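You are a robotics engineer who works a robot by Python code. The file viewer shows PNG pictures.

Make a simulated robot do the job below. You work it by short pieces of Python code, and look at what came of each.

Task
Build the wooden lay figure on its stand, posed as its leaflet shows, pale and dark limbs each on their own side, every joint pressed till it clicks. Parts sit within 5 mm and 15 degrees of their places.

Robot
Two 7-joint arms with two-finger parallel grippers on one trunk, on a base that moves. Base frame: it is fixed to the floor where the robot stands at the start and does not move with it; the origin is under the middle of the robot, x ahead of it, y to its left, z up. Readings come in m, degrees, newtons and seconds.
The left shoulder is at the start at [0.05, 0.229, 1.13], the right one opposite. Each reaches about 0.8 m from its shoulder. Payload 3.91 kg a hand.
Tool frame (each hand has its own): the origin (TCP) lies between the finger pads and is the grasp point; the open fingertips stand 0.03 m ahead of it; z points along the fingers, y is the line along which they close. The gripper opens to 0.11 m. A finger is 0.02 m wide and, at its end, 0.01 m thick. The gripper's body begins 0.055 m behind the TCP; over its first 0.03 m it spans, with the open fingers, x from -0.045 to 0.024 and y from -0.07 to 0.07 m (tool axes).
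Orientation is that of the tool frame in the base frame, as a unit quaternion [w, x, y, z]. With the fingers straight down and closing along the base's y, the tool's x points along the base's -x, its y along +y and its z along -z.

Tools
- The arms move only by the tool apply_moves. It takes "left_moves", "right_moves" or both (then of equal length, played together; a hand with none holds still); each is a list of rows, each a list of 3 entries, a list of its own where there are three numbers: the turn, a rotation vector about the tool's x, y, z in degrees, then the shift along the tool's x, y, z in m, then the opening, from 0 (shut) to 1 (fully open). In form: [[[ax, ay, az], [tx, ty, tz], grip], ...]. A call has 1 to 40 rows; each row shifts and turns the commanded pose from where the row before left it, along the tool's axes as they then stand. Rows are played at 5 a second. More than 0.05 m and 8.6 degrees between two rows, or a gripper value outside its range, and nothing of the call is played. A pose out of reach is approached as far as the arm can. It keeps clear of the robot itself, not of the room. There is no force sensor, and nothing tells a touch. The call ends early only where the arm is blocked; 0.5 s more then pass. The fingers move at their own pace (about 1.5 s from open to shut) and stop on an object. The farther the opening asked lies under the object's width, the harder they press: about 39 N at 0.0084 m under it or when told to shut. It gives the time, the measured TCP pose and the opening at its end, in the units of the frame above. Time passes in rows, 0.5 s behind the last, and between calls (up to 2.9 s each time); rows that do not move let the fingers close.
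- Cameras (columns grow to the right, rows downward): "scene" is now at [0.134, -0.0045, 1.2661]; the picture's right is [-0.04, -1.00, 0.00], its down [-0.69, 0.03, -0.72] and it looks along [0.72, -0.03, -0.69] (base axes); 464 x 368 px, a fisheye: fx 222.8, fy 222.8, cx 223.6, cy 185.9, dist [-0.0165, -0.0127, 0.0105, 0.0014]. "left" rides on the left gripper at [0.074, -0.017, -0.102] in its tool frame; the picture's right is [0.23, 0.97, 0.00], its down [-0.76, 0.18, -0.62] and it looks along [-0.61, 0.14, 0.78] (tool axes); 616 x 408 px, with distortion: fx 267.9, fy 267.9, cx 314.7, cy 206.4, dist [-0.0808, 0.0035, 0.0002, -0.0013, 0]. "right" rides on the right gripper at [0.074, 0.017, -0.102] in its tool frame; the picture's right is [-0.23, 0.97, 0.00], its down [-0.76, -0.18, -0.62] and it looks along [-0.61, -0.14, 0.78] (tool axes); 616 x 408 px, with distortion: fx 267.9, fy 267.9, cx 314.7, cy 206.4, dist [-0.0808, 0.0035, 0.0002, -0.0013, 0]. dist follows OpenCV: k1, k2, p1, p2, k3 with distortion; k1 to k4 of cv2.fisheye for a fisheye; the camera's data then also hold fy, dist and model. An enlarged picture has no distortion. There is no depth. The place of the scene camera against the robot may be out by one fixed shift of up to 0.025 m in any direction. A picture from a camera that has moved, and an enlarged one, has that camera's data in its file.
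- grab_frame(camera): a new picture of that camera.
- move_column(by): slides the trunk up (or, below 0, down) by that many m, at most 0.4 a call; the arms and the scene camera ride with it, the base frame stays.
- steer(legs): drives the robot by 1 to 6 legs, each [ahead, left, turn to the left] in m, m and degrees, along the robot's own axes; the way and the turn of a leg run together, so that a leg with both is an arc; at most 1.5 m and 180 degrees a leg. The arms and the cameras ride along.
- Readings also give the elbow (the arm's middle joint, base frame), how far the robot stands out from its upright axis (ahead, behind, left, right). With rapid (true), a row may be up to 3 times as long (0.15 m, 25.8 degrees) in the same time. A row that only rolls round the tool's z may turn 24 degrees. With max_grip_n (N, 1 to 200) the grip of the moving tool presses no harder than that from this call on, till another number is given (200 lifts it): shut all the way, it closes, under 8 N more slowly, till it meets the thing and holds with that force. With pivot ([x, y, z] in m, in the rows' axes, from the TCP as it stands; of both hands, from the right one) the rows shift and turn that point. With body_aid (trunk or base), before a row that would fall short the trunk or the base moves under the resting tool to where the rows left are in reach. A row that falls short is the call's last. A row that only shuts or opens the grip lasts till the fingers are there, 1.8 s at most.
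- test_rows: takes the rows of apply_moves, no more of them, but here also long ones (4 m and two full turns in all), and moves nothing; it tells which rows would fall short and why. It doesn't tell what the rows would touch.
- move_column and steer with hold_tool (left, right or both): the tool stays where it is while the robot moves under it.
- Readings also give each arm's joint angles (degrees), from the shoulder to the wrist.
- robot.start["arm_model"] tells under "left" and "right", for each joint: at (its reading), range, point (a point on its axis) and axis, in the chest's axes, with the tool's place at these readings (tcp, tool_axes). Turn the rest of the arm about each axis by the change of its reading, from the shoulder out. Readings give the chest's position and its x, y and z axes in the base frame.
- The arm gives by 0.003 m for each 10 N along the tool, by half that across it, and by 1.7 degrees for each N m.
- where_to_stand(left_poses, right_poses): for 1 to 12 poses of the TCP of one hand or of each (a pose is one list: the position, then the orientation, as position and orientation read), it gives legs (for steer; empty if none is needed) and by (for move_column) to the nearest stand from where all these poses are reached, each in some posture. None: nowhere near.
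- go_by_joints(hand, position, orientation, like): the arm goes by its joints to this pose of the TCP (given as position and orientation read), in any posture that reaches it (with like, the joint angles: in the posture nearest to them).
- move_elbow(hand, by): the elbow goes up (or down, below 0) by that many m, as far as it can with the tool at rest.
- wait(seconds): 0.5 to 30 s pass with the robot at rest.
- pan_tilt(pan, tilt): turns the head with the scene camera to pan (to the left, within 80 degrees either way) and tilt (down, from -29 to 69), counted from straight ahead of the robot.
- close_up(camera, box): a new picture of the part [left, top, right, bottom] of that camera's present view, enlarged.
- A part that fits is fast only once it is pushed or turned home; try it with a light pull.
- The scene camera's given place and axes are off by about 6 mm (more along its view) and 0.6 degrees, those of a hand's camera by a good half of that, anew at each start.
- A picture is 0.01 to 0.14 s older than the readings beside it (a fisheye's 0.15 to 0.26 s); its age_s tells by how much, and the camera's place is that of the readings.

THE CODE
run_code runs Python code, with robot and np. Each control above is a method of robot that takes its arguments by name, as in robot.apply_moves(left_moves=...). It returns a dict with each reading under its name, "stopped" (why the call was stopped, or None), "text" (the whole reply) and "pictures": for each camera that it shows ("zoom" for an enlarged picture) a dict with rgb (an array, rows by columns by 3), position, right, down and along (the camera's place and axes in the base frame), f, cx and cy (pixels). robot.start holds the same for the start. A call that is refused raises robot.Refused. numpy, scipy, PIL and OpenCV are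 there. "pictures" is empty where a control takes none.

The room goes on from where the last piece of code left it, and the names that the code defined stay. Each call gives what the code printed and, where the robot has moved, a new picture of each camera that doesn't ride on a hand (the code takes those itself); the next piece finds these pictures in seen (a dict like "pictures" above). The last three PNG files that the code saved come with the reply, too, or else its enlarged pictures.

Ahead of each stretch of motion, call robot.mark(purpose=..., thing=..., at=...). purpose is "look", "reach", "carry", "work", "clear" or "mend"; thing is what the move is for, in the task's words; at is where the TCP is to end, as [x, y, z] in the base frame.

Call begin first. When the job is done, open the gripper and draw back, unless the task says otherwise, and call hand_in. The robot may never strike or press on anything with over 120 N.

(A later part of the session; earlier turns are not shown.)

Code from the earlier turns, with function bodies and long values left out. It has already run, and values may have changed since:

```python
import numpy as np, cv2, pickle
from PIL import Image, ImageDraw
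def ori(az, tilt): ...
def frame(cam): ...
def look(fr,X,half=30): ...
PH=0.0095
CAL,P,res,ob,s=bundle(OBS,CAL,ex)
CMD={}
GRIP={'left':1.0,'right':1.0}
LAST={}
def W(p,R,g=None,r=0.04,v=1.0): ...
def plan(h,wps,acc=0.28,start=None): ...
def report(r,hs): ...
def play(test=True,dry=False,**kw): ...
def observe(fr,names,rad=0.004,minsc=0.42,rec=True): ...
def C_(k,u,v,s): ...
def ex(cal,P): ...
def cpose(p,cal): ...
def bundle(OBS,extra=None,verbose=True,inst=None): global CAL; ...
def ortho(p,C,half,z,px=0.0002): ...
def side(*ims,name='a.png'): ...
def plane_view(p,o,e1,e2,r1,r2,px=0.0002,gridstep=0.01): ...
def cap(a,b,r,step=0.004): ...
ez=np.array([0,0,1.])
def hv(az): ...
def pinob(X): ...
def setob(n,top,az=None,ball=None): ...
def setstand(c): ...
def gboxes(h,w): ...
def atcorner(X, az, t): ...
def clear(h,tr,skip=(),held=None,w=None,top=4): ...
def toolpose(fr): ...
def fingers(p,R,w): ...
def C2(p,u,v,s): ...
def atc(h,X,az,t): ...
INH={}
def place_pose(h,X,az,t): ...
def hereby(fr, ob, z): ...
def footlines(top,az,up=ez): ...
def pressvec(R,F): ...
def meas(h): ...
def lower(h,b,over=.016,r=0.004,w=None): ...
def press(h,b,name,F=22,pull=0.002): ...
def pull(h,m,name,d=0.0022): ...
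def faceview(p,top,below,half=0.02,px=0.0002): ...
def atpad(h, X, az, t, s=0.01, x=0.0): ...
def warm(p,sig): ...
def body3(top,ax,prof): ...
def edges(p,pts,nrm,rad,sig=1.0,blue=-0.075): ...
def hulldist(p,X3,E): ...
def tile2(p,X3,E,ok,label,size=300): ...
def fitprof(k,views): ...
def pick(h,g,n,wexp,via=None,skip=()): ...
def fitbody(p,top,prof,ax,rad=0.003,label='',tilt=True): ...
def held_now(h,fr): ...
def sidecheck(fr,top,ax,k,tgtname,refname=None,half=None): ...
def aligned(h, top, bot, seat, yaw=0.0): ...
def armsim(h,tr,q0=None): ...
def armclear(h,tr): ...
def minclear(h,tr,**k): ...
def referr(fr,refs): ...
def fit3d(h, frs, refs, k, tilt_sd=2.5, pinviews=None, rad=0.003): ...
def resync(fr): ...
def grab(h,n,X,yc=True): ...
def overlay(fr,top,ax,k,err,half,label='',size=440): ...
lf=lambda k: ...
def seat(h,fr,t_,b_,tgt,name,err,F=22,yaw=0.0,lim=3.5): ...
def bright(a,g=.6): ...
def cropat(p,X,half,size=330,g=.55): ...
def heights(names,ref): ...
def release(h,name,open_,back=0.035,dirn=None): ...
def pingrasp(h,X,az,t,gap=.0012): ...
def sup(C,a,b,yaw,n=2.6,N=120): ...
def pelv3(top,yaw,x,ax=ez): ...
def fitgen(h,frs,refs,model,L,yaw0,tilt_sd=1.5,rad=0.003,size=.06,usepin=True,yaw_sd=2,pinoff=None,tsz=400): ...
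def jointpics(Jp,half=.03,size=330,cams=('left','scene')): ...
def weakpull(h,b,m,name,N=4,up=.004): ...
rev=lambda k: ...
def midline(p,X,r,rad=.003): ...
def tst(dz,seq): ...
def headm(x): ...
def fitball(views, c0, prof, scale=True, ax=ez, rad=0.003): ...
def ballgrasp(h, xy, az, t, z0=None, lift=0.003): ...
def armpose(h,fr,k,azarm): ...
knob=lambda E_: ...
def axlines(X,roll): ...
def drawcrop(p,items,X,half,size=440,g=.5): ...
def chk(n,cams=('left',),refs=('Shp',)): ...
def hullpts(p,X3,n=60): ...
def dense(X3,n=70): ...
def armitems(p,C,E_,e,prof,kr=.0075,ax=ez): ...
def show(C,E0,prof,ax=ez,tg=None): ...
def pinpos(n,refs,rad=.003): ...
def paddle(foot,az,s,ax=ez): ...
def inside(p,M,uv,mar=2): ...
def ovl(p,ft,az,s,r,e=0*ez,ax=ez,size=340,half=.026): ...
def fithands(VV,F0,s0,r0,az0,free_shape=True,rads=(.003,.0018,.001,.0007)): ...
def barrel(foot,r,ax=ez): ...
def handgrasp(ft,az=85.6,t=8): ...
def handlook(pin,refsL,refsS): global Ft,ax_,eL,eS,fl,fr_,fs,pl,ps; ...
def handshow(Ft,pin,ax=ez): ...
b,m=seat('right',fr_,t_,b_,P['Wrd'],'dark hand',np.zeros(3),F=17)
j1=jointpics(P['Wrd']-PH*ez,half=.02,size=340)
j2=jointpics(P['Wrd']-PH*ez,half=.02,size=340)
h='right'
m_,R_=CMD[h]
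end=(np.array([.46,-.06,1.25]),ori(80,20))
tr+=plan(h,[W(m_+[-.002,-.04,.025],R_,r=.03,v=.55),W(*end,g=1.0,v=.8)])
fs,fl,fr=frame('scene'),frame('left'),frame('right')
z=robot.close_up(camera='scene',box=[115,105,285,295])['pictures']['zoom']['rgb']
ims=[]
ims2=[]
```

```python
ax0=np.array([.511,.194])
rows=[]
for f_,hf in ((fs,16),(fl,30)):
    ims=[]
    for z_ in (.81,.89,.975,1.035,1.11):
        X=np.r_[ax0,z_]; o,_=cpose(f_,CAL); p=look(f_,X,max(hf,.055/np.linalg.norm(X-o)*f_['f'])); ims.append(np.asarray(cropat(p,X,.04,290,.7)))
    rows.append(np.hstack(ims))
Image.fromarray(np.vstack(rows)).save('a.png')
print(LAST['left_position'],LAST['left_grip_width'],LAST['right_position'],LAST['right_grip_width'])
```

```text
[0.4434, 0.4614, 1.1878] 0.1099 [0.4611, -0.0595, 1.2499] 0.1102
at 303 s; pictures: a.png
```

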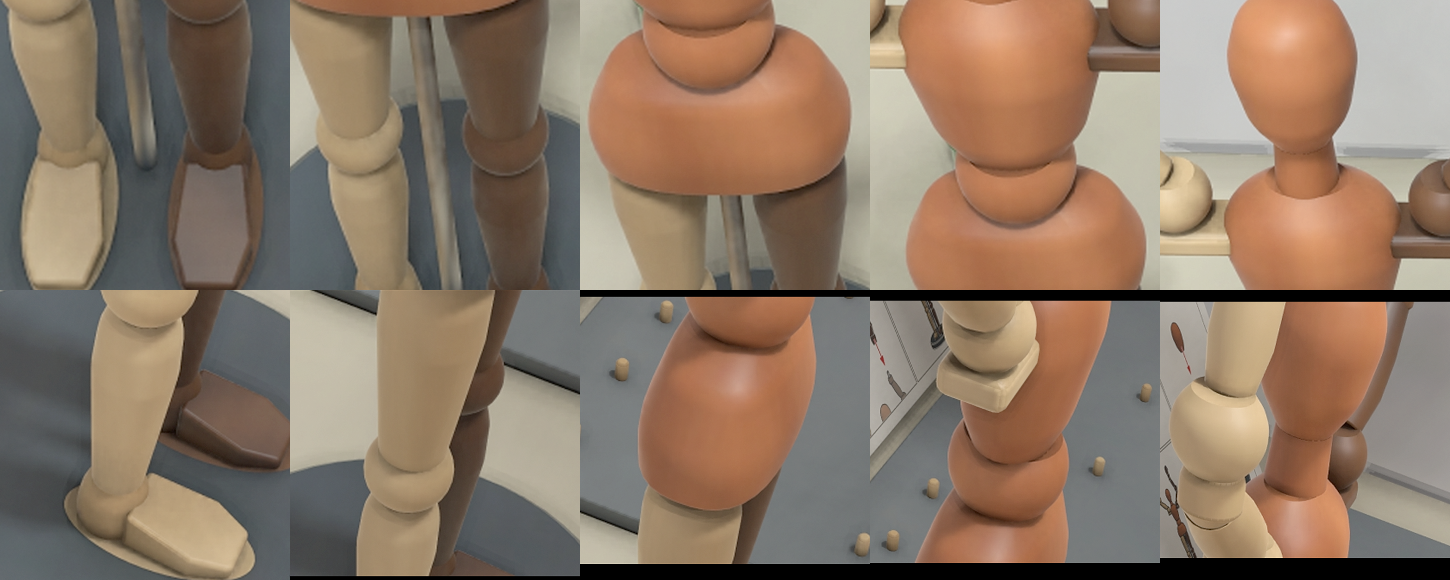

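Request:
hand_in()

```text
Handed in.
```

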